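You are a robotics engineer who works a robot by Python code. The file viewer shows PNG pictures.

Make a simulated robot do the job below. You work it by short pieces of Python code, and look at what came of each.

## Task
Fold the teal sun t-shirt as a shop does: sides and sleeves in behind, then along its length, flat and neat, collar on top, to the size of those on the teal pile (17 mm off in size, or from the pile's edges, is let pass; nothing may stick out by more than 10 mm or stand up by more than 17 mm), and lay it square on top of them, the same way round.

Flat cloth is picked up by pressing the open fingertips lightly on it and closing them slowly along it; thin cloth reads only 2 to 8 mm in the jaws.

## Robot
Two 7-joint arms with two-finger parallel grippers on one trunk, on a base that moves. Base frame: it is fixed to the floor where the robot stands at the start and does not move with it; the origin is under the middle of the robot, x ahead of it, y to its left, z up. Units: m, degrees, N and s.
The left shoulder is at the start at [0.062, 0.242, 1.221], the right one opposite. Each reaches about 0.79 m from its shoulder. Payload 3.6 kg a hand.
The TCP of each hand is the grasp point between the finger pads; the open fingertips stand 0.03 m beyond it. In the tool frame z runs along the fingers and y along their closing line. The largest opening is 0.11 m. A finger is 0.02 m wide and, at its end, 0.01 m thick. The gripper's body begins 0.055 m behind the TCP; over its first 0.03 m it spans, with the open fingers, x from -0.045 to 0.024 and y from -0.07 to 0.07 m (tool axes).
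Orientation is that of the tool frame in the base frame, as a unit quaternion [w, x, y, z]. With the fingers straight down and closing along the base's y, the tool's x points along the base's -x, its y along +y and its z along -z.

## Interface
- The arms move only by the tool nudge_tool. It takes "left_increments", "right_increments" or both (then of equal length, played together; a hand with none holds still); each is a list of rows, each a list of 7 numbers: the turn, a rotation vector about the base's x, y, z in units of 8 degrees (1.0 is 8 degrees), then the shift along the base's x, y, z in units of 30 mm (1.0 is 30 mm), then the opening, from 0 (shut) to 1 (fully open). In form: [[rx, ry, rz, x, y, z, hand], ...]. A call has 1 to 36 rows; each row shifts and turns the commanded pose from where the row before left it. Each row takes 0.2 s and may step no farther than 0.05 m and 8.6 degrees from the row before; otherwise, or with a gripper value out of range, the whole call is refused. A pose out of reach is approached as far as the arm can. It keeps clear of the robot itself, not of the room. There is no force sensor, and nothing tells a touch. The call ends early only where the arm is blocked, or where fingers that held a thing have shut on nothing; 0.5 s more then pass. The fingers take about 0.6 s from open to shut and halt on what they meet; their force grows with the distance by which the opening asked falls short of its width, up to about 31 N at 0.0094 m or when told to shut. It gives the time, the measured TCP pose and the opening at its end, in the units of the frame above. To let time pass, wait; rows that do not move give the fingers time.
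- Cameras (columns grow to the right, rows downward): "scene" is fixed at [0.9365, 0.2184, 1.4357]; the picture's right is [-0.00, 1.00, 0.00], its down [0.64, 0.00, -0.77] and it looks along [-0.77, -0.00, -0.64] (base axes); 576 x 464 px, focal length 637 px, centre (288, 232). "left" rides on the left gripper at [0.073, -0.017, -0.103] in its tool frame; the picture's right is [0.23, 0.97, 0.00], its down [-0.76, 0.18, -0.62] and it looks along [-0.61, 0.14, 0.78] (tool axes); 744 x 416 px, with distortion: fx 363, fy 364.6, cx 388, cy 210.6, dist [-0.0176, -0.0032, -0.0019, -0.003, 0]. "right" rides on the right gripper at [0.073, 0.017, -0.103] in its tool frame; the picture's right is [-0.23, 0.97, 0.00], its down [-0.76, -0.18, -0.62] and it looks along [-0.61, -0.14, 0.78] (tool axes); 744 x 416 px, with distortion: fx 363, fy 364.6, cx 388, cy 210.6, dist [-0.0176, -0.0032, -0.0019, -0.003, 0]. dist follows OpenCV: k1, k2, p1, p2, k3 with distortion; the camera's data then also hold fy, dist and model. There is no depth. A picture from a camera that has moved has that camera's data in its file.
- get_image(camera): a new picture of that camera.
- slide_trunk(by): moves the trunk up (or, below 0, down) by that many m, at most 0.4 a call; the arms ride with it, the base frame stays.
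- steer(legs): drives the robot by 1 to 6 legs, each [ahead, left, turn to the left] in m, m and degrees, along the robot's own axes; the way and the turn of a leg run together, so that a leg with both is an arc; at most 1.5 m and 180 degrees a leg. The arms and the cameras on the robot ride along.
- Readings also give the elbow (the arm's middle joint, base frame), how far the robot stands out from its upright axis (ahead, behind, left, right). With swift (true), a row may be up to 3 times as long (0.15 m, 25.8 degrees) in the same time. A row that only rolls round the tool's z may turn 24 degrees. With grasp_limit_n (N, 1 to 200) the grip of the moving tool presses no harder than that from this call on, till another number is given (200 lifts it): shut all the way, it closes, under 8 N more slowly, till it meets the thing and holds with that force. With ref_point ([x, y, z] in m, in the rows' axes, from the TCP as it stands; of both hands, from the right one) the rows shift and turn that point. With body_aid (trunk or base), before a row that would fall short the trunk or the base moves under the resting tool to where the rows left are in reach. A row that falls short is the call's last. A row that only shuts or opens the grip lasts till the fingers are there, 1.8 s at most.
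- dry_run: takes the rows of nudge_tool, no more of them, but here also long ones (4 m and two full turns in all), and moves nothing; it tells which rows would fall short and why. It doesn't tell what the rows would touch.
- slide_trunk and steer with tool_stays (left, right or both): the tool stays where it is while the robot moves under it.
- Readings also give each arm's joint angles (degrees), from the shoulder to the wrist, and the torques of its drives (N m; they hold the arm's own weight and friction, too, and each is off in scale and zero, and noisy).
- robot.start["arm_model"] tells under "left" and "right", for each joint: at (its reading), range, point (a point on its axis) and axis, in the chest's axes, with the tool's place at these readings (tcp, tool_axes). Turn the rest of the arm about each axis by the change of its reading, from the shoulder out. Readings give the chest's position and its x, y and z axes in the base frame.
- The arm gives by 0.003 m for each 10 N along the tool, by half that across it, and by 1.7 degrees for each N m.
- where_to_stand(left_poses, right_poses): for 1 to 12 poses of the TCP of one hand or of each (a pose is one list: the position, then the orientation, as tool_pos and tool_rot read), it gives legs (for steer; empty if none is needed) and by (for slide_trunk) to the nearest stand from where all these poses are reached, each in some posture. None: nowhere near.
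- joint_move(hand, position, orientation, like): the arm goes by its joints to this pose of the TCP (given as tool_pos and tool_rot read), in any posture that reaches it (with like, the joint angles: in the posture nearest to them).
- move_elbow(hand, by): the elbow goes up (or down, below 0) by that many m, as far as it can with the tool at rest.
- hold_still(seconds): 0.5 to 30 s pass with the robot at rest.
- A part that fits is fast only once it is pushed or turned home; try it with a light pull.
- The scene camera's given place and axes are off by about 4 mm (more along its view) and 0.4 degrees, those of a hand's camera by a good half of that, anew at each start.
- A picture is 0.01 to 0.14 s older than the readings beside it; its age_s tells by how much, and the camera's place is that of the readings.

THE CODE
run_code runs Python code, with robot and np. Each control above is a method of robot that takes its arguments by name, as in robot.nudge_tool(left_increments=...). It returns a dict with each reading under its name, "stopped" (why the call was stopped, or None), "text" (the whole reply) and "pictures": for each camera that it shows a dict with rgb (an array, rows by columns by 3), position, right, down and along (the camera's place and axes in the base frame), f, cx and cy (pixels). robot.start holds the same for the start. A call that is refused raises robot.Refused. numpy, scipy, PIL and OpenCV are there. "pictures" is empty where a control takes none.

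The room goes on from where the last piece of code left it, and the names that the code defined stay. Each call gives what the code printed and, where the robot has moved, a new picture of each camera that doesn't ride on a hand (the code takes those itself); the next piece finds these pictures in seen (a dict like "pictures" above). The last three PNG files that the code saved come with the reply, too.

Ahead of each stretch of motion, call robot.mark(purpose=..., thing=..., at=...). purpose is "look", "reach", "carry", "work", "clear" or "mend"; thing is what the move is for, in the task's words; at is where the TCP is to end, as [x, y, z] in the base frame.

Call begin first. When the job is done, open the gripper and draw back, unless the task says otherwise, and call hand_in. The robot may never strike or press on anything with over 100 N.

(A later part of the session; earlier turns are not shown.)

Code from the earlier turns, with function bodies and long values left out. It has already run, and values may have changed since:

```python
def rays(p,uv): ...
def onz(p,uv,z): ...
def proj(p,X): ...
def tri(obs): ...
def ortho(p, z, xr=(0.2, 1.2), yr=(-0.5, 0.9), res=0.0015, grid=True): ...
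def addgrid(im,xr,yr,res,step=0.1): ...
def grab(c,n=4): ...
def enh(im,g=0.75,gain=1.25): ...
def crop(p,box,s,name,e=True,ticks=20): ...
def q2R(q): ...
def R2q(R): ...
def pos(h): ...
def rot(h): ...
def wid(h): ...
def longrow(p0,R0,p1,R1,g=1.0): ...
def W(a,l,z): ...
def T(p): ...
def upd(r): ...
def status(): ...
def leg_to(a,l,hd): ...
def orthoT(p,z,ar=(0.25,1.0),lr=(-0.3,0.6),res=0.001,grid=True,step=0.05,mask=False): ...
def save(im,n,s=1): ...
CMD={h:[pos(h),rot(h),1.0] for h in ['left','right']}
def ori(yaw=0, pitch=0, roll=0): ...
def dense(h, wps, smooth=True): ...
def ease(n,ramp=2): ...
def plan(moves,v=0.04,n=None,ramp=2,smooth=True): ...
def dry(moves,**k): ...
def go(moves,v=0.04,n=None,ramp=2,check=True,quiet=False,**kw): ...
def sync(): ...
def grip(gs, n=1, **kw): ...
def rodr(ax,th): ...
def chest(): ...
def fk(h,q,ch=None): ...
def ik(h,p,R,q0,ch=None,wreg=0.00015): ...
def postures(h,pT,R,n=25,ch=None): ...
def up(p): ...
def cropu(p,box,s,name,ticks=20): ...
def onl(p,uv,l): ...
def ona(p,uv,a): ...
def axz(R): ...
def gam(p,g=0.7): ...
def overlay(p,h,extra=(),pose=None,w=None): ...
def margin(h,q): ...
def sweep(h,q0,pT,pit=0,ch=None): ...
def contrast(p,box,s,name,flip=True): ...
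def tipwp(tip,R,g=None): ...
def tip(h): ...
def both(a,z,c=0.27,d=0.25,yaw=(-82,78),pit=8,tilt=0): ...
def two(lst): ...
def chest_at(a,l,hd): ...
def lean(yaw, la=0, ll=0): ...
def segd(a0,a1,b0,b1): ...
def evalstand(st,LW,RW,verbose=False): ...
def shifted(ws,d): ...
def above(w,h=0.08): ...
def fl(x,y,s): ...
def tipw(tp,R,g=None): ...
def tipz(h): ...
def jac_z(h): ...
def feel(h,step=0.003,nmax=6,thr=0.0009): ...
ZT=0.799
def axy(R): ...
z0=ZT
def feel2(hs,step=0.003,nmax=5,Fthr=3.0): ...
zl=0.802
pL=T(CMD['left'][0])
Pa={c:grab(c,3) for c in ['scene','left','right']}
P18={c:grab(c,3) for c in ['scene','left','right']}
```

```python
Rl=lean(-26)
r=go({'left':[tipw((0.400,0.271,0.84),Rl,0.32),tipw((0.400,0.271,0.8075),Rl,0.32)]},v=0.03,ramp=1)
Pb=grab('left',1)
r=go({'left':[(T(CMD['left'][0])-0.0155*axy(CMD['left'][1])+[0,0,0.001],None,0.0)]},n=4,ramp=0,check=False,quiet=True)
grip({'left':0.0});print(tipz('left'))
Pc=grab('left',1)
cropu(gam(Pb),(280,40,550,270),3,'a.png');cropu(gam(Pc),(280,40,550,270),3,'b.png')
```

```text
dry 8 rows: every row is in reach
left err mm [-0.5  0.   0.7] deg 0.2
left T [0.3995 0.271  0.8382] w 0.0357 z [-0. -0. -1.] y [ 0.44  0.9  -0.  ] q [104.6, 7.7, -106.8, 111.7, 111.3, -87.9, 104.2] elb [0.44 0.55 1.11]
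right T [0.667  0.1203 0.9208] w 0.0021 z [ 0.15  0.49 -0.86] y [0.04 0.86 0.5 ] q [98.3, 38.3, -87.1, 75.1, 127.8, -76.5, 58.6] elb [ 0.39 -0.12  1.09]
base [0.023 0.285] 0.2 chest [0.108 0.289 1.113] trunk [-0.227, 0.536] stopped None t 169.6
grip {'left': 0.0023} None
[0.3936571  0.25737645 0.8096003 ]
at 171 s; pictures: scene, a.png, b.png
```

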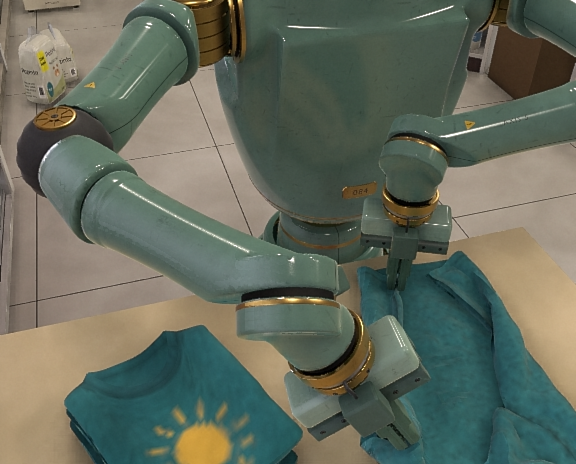

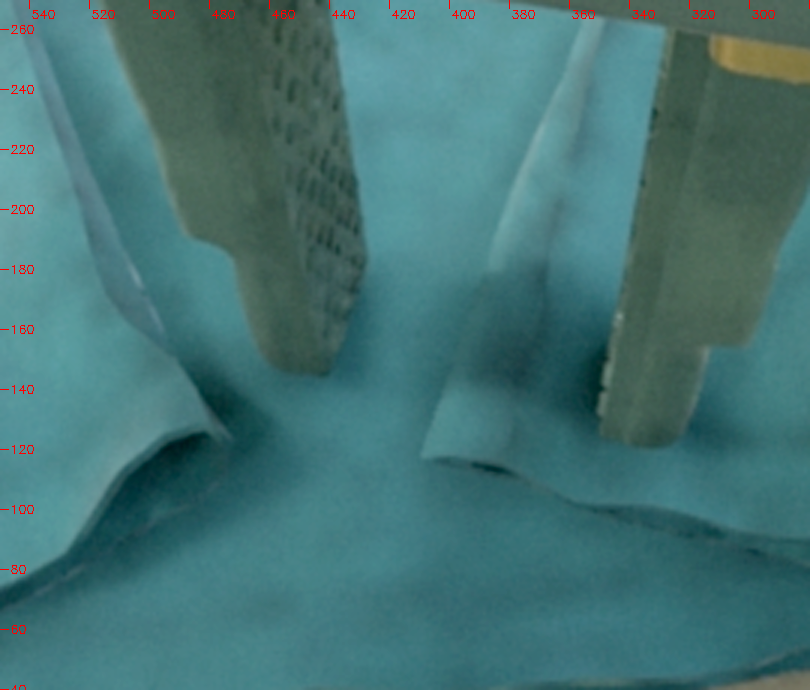

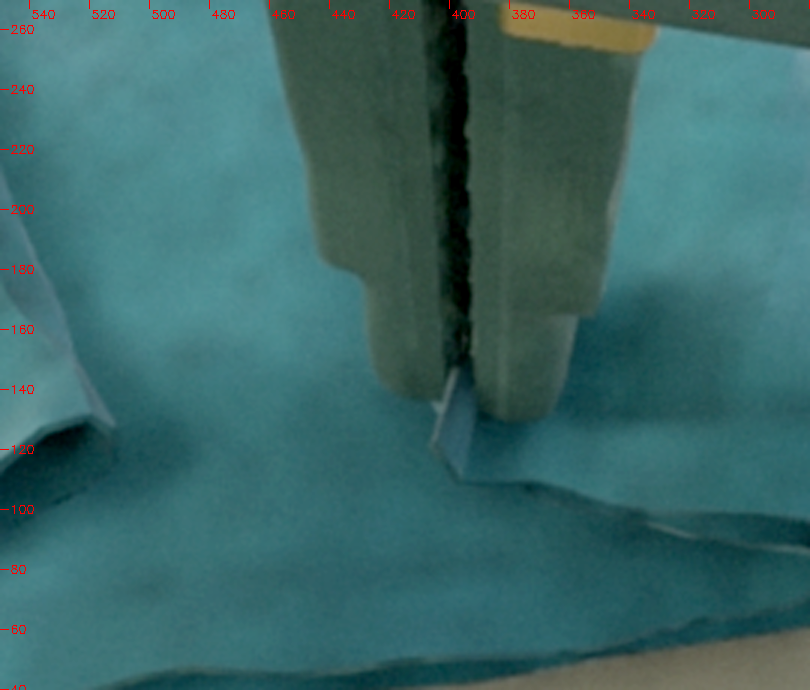

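```python
mv={'right':[tipw((0.680,0.19,z0+0.122),lean(-3,12,15)),tipw((0.69,0.27,z0+0.082),lean(5,18,-2)),tipw((0.695,0.338,z0+0.03),lean(12,25,-8))],
    'left':[tipw((0.385,0.245,zl+0.03),lean(-18,0,-12)),tipw((0.375,0.25,zl+0.024),lean(-8,0,-24)),tipw((0.372,0.257,zl+0.014),lean(-3,0,-35))]}
robot.mark(purpose='work',thing='right side and sleeve of the teal sun t-shirt',at=W(*mv['right'][-1][0]).tolist())
r=go(mv,v=0.026,ramp=1)
Pa={c:grab(c,2) for c in ['scene','left','right']}
save(orthoT(Pa['scene'],ZT+0.005,(0.30,0.72),(0.10,0.47),0.0006),'a.png');save(up(Pa['right']),'b.png',1.8);save(up(Pa['left']),'c.png',1.5)
```

```text
dry 13 rows: every row is in reach
right err mm [-0.8  0.2 -0.1] deg 0.2
left err mm [ 0.3 -0.1  1.6] deg 0.2
left T [0.3723 0.2742 0.8422] w 0.0023 z [-0.   -0.57 -0.82] y [ 0.05  0.82 -0.57] q [86.7, 31.5, -98.2, 129.9, 78.0, -60.9, 116.2] elb [0.4  0.67 1.03]
right T [0.6816 0.342  0.8559] w 0.0021 z [ 0.42 -0.13 -0.9 ] y [-0.16  0.96 -0.21] q [100.2, -12.9, -106.6, 45.0, 97.7, -84.7, 76.9] elb [0.42 0.15 1.09]
base [0.023 0.285] 0.2 chest [0.108 0.289 1.113] trunk [-0.227, 0.536] stopped None t 174.3
at 175 s; pictures: scene, a.png, b.png, c.png
```

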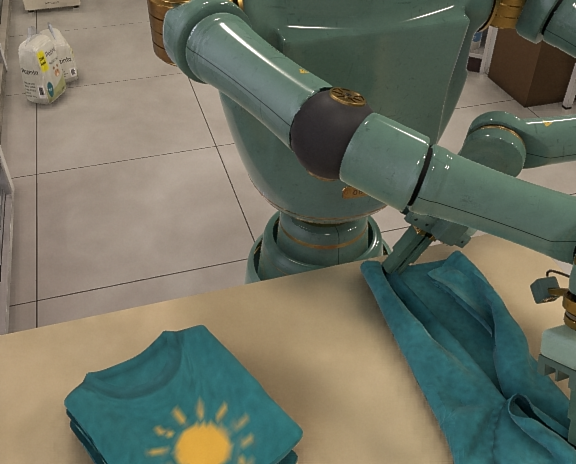

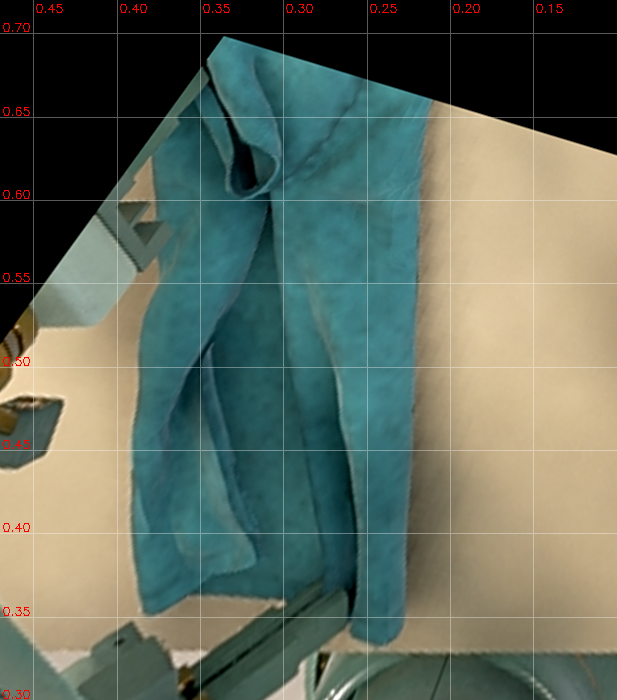

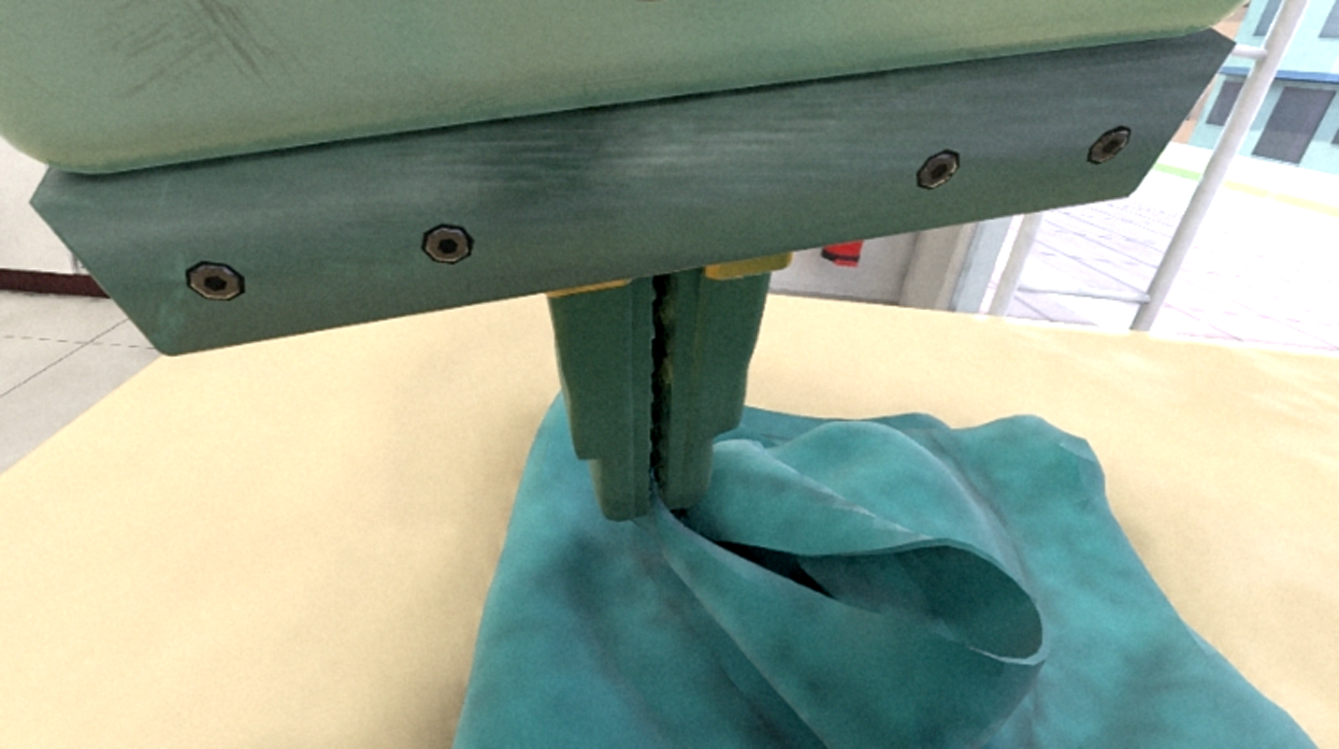

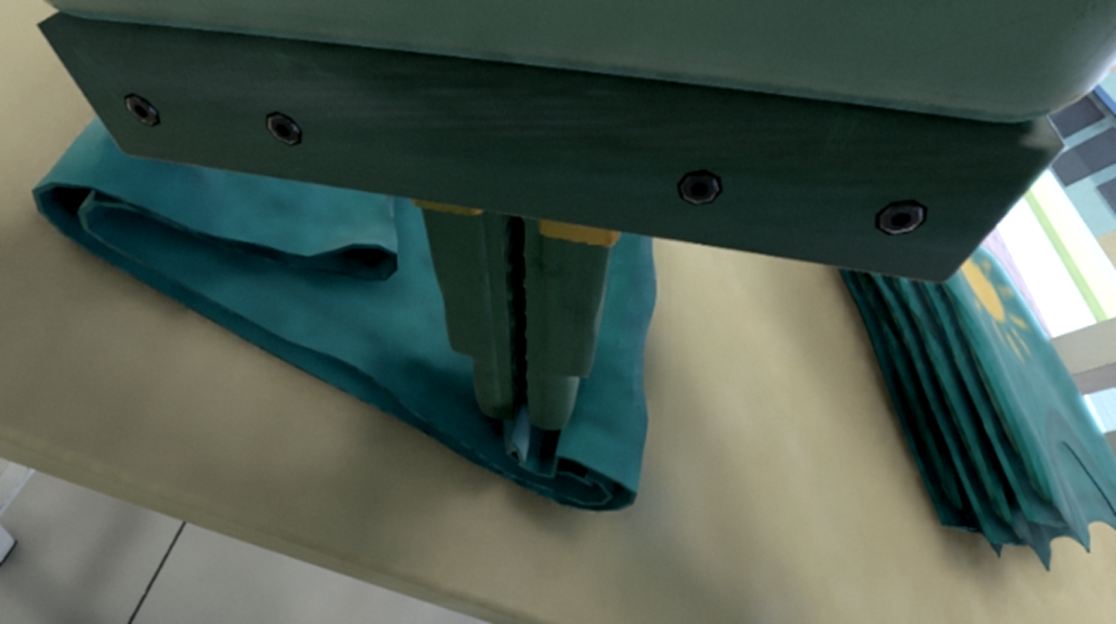

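```python
mv={'right':[tipw((0.683,0.27,z0+0.075),lean(10,20,-6)),tipw((0.676,0.21,z0+0.098),lean(8,18,-6)),tipw((0.674,0.26,z0+0.062),lean(10,22,-16)),tipw((0.672,0.302,z0+0.028),lean(12,27,-24))],
    'left':[tipw((0.371,0.24,zl+0.03),lean(-3,0,-22)),tipw((0.370,0.222,zl+0.042),lean(-3,0,-15)),tipw((0.370,0.243,zl+0.03),lean(-3,0,-30)),tipw((0.371,0.26,zl+0.016),lean(-3,0,-40))]}
robot.mark(purpose='mend',thing='right side and sleeve of the teal sun t-shirt',at=W(*mv['right'][-1][0]).tolist())
r=go(mv,v=0.026,ramp=1)
Pa={c:grab(c,2) for c in ['scene','left','right']}
save(orthoT(Pa['scene'],ZT+0.005,(0.30,0.72),(0.10,0.47),0.0006),'a.png');save(up(Pa['right']),'b.png',1.8);save(up(Pa['left']),'c.png',1.5)
```

```text
dry 13 rows: every row is in reach
right err mm [-0.4  0.  -0.1] deg 0.1
left err mm [0.5 0.8 1.5] deg 0.3
left T [0.3715 0.2801 0.8425] w 0.0023 z [ 0.   -0.65 -0.76] y [ 0.06  0.76 -0.64] q [81.9, 35.8, -95.9, 131.0, 74.6, -56.0, 110.5] elb [0.38 0.69 1.01]
right T [0.659  0.3131 0.8517] w 0.0021 z [ 0.42 -0.37 -0.83] y [-0.1   0.89 -0.45] q [101.6, -14.9, -114.1, 48.5, 101.8, -97.9, 87.2] elb [0.42 0.15 1.09]
base [0.023 0.285] 0.2 chest [0.108 0.29  1.115] trunk [-0.227, 0.536] stopped None t 178.8
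at 179 s; pictures: scene, a.png, b.png, c.png
```

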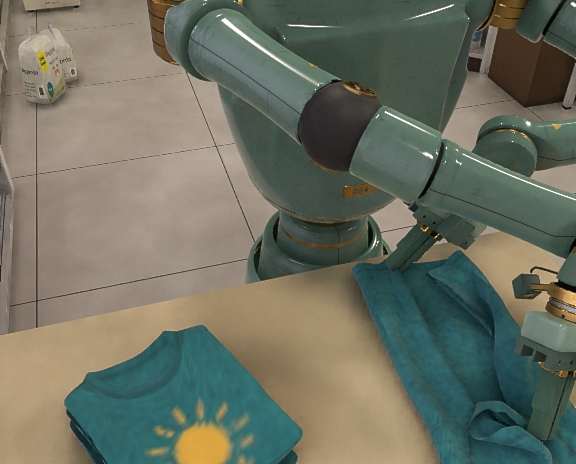

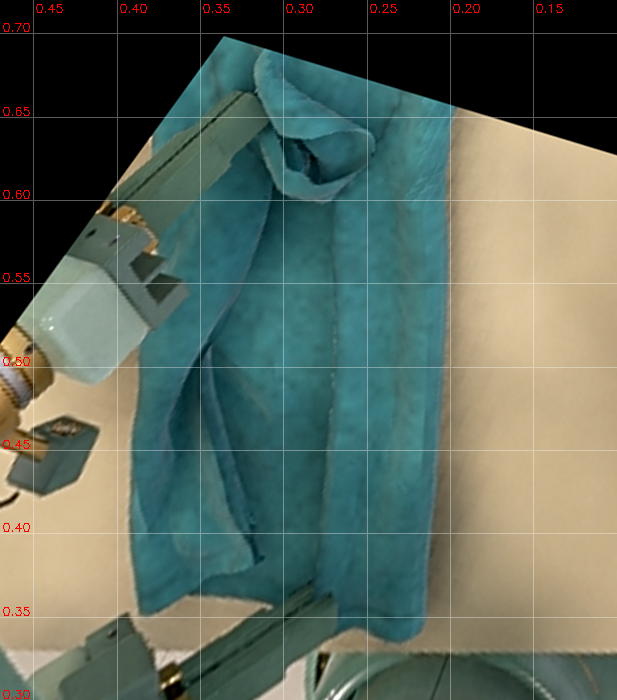

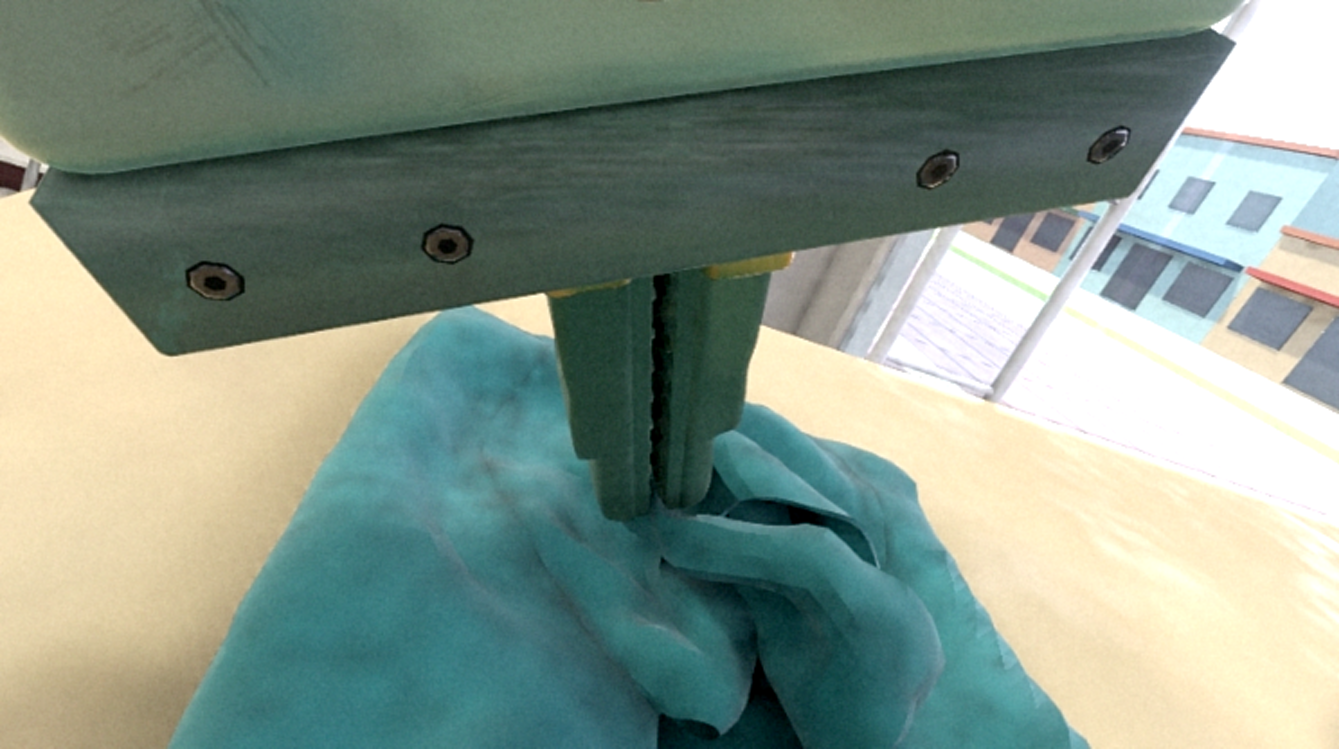

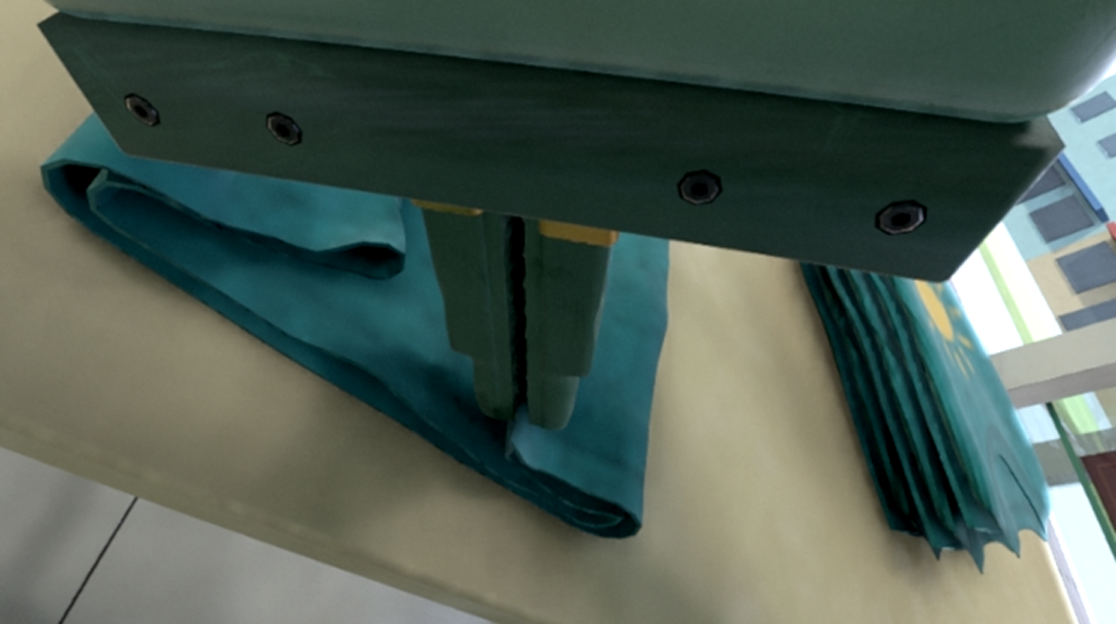

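```python
robot.mark(purpose='clear',thing='right side and sleeve of the teal sun t-shirt',at=W(0.62,0.25,0.95).tolist())
pL=T(CMD['left'][0]);pR=T(CMD['right'][0])
r=go({'left':[(pL+[0,0.003,0.005],None,0.16)],'right':[(pR+[0,0.002,0.004],None,0.17)]},n=2,ramp=0,check=False,quiet=True)
pL=T(CMD['left'][0]);pR=T(CMD['right'][0])
mv={'left':[(pL-0.035*axz(CMD['left'][1])+[0,0.003,0.003],None,0.2),tipw((0.40,0.315,0.865),lean(14),0.33)],
    'right':[(pR-0.04*axz(CMD['right'][1]),None,0.25),((0.62,0.25,0.95),lean(5,0,0),0.8)]}
r=go(mv,v=0.04)
P19={c:grab(c,4) for c in ['scene','left','right']}
save(orthoT(P19['left'],0.812,(0.32,0.54),(0.19,0.43),0.0003,step=0.02),'a.png');cropu(P19['right'],(290,0,530,250),4,'b.png');crop(P19['scene'],(420,360,576,464),7,'c.png')
```

```text
dry 10 rows: every row is in reach
left err mm [-0.2 -0.   1.7] deg 0.2
right err mm [-0.6  0.7  0.2] deg 0.1
left T [0.3998 0.315  0.8967] w 0.0357 z [-0. -0. -1.] y [-0.24  0.97 -0.  ] q [114.3, 16.4, -105.3, 120.6, 119.5, -88.0, 141.9] elb [0.43 0.59 1.16]
right T [0.6194 0.2507 0.9502] w 0.0881 z [ 0. -0. -1.] y [-0.09  1.   -0.  ] q [110.6, 9.6, -97.5, 67.1, 133.0, -105.8, 85.3] elb [0.44 0.02 1.15]
base [0.023 0.285] 0.2 chest [0.108 0.29  1.114] trunk [-0.227, 0.536] stopped None t 182.2
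at 182 s; pictures: scene, a.png, b.png, c.png
```

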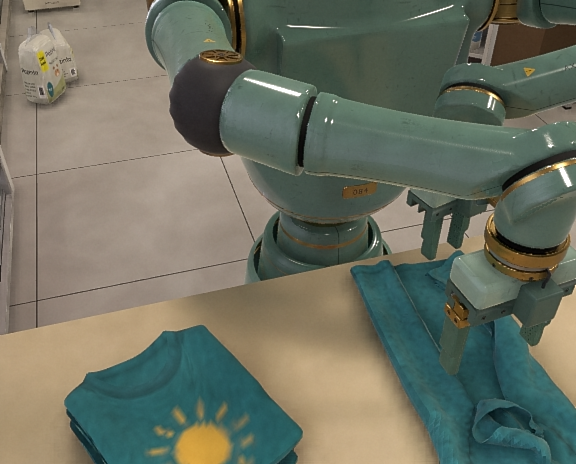

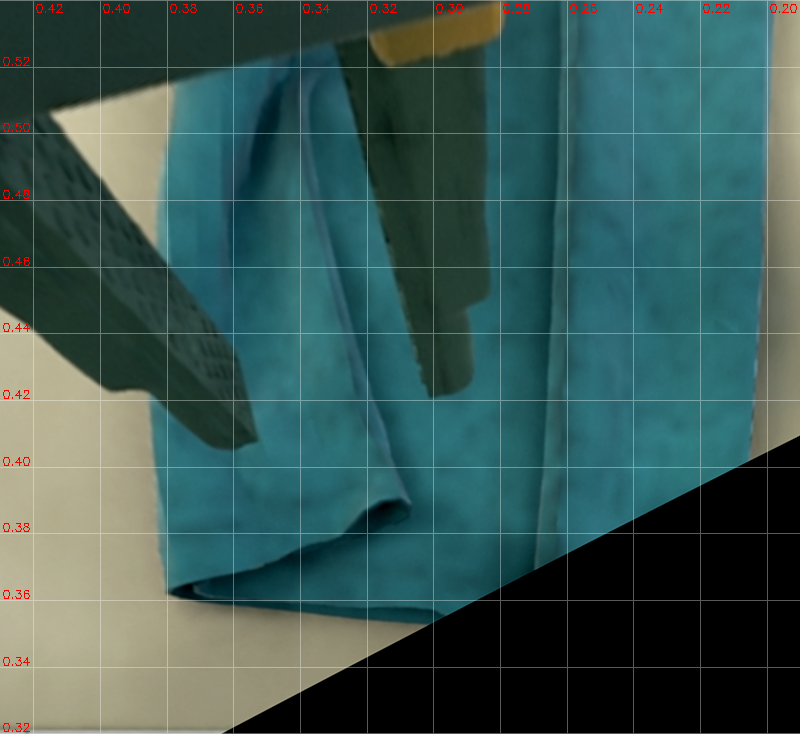

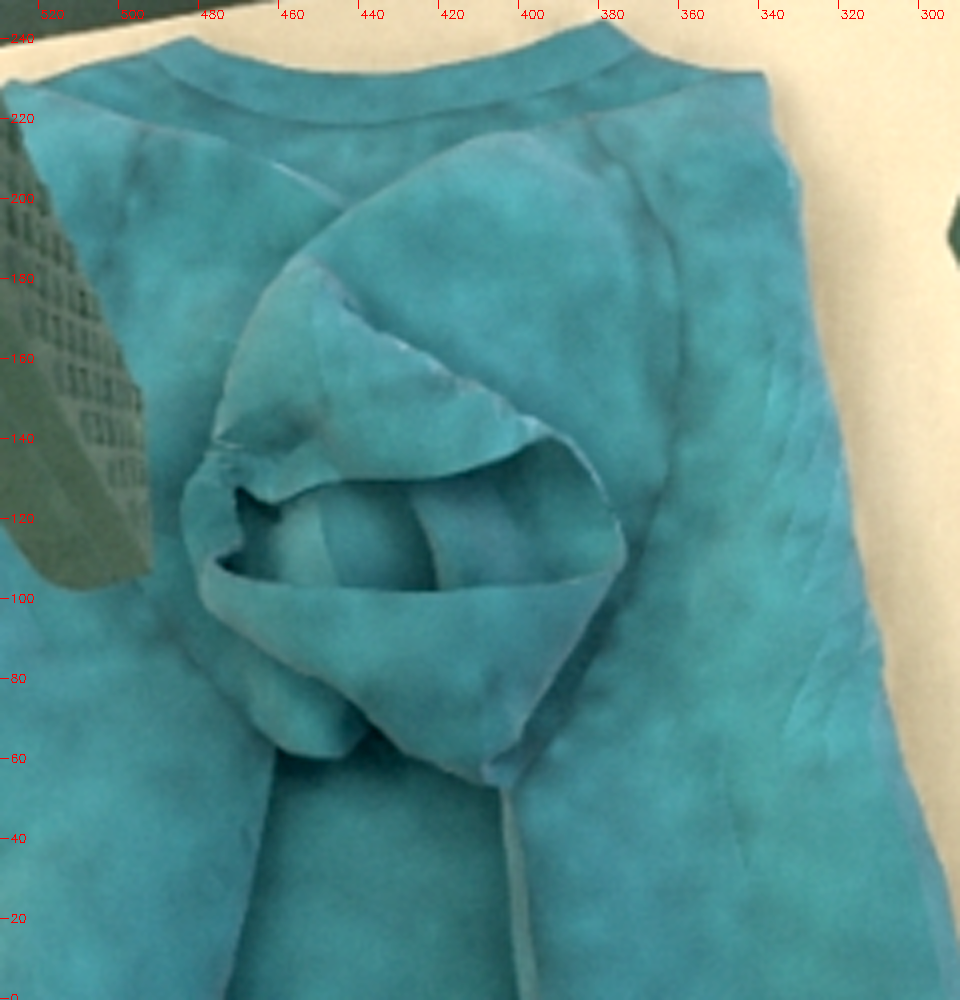

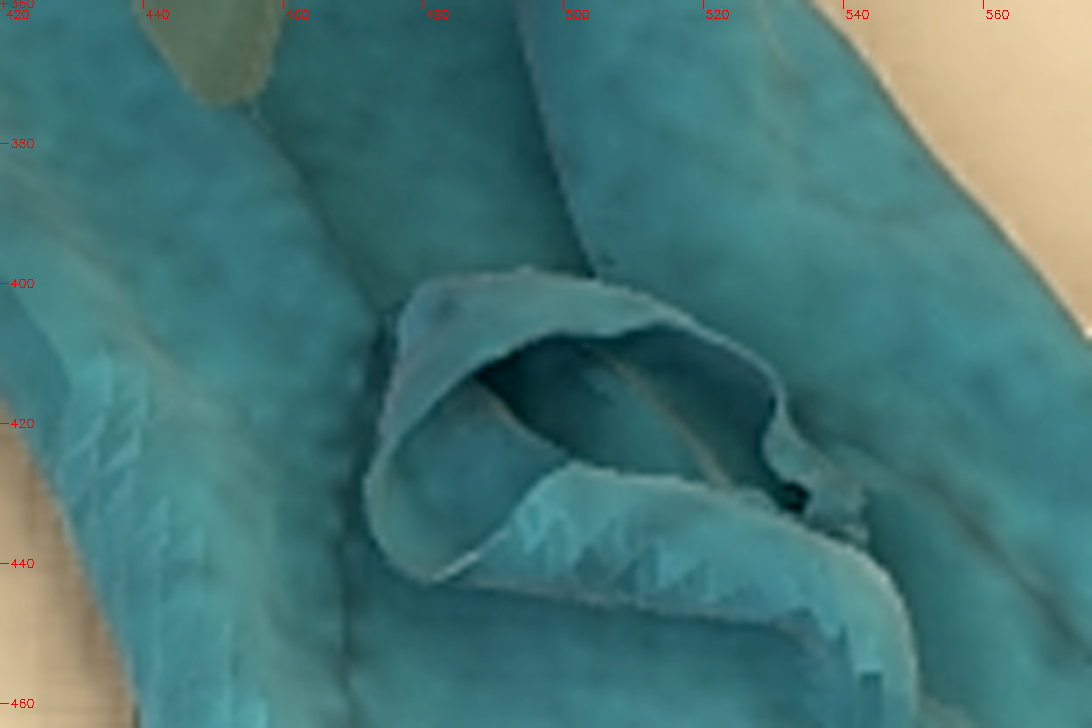

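```python
for nm,u0,u1 in [('corner',(374,110),(472,429)),('frontmid',(393,143),(481,442.5)),('backleft',(475,108),(531,412)),('toptip',(475,138),(542,436)),('armpit',(403,55),(476,404)),('crease top',(452,185),(545,458))]:
    X,e=tri([(P19['right'],u0),(P19['scene'],u1)]);print(nm,T(X).round(4),e)
save(orthoT(P19['right'],0.838,(0.57,0.77),(0.17,0.37),0.00025,step=0.02),'a.png')
```

```text
corner [0.6398 0.2399 0.8252] [array([0.1, 0. ]), array([-0.1, -0. ])]
frontmid [0.6606 0.2446 0.8281] [array([-7.2, -3.2]), array([5.3, 0.4])]
backleft [0.6442 0.3056 0.8347] [array([3. , 1.2]), array([-2. ,  0.2])]
toptip [0.6695 0.3065 0.8257] [array([1.3, 0.5]), array([-1. ,  0.1])]
armpit [0.6096 0.2627 0.8204] [array([0.2, 0.1]), array([-0.2, -0. ])]
crease top [0.6981 0.2879 0.8374] [array([0.8, 0.3]), array([-0.6,  0.1])]
at 182 s; pictures: a.png
```

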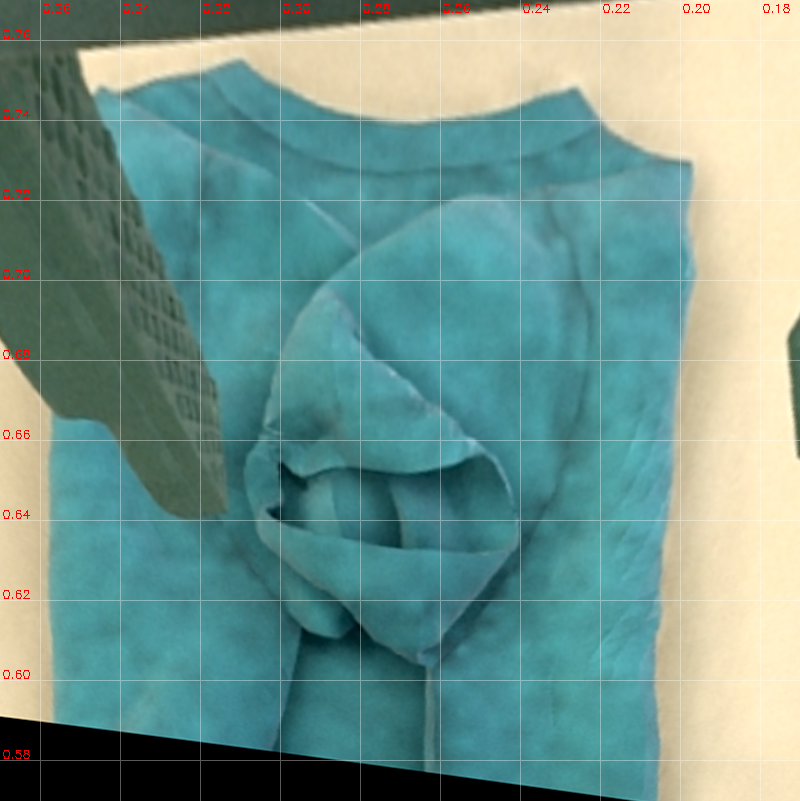

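```python
robot.mark(purpose='mend',thing='right cuff and left hem corner of the teal sun t-shirt',at=W(0.645,0.24,0.85).tolist())
Rr=lean(5,5,3);Rl=lean(17)
r=go({'right':[tipw((0.646,0.239,0.865),Rr,0.29),tipw((0.647,0.240,0.8185),Rr,0.29)],'left':[tipw((0.407,0.314,0.84),Rl,0.32),tipw((0.407,0.314,0.8075),Rl,0.32)]},v=0.03,ramp=1)
Pa={c:grab(c,2) for c in ['left','right']}
cropu(gam(Pa['left']),(280,40,550,270),3,'a.png');cropu(Pa['right'],(250,20,520,250),4,'b.png')
```

```text
dry 5 rows: every row is in reach
right err mm [-0.6  0.8 -1. ] deg 0.3
left err mm [0.4 0.7 0.8] deg 0.2
left T [0.4074 0.3147 0.8383] w 0.0357 z [-0. -0. -1.] y [-0.29  0.96 -0.  ] q [107.1, 15.2, -110.0, 117.0, 109.6, -84.5, 143.0] elb [0.43 0.59 1.12]
right T [0.6438 0.2393 0.8473] w 0.0315 z [ 0.09  0.05 -1.  ] y [-0.09  0.99  0.04] q [98.3, 11.3, -97.0, 65.3, 113.7, -90.5, 76.4] elb [0.44 0.02 1.08]
base [0.023 0.285] 0.2 chest [0.108 0.29  1.114] trunk [-0.227, 0.536] stopped None t 183.6
at 184 s; pictures: scene, a.png, b.png
```

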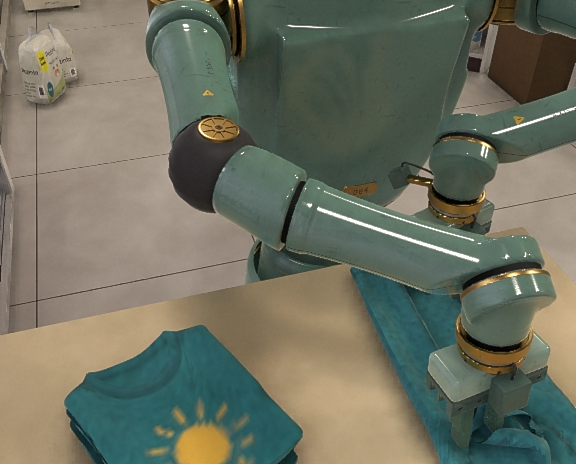

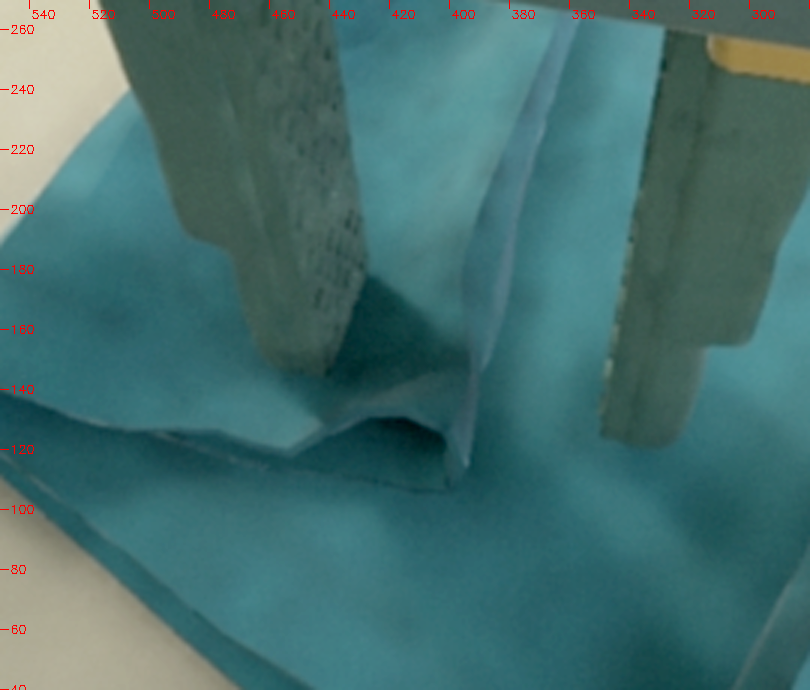

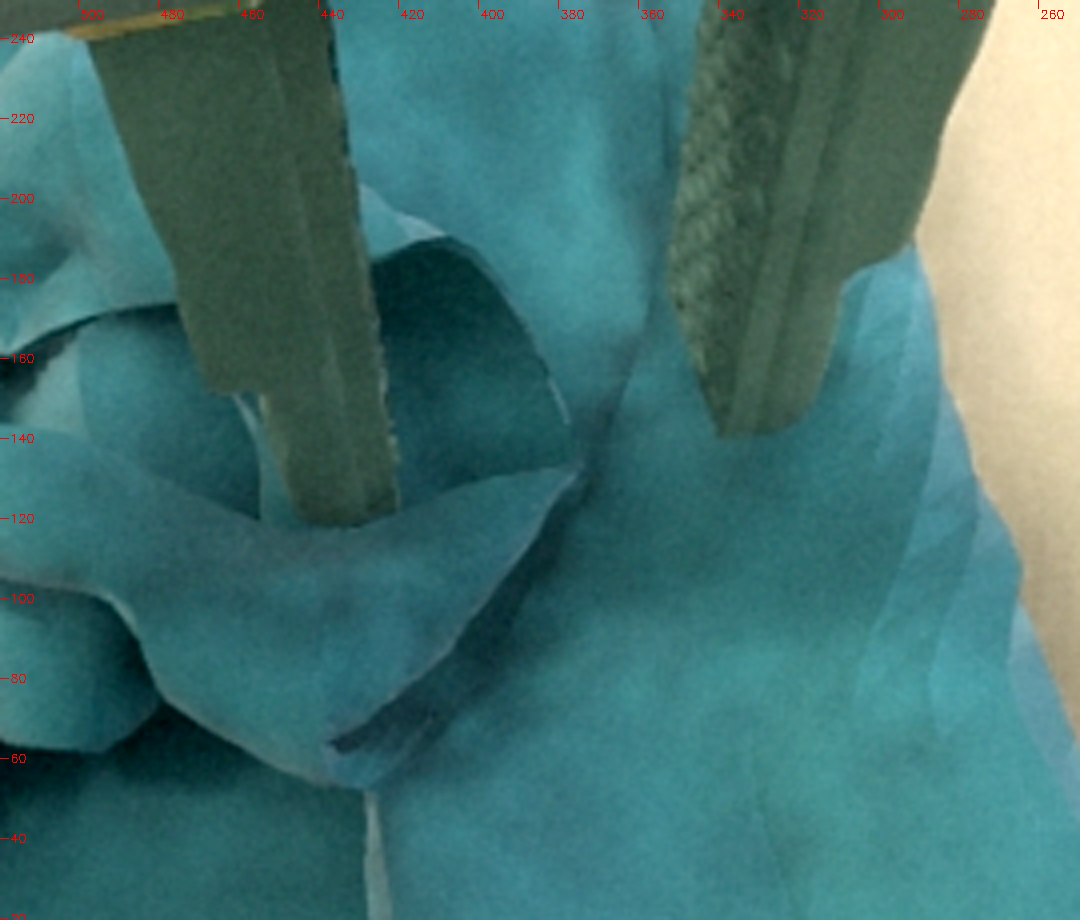

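```python
mv={'left':[(T(CMD['left'][0]),None,0.32),(T(CMD['left'][0])+0.0155*axy(CMD['left'][1])+[0,0,0.001],None,0.0)],
    'right':[(T(CMD['right'][0])+[0,0,-0.003],None,0.29),(T(CMD['right'][0])+0.014*axy(CMD['right'][1])+[0,0,-0.003],None,0.0)]}
r=go(mv,n=5,ramp=0,check=False,quiet=True)
grip({'left':0.0,'right':0.0});print(tipz('left'),tipz('right'))
Pb=grab('right',1)
mv={'right':[tipw((0.638,0.264,0.848),lean(5,12,-5)),tipw((0.626,0.287,0.845),lean(0,17,-18)),tipw((0.620,0.298,0.829),lean(-5,20,-26))]}
r=go(mv,v=0.025,ramp=1)
Pa={c:grab(c,2) for c in ['scene','right']}
cropu(Pb,(250,20,520,250),3,'a.png');save(up(Pa['right']),'b.png',1.8);crop(Pa['scene'],(420,340,576,464),7,'c.png')
```

```text
grip {'left': 0.0023, 'right': 0.0016} None
[0.40242985 0.32952693 0.8099006 ] [0.64506454 0.25420665 0.81593716]
dry 9 rows: every row is in reach
right err mm [-0.4  0.8 -0.1] deg 0.1
left T [0.4027 0.3295 0.84  ] w 0.0023 z [-0.01 -0.   -1.  ] y [-0.29  0.96 -0.  ] q [107.5, 17.8, -110.6, 119.9, 108.9, -84.3, 143.1] elb [0.43 0.6  1.13]
right T [0.6103 0.3113 0.8545] w 0.0016 z [ 0.31 -0.42 -0.85] y [ 0.15  0.91 -0.39] q [105.1, -13.6, -115.5, 58.0, 113.8, -106.0, 112.3] elb [0.42 0.15 1.11]
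base [0.023 0.285] 0.2 chest [0.107 0.289 1.115] trunk [-0.227, 0.536] stopped None t 187.6
at 188 s; pictures: scene, a.png, b.png, c.png
```

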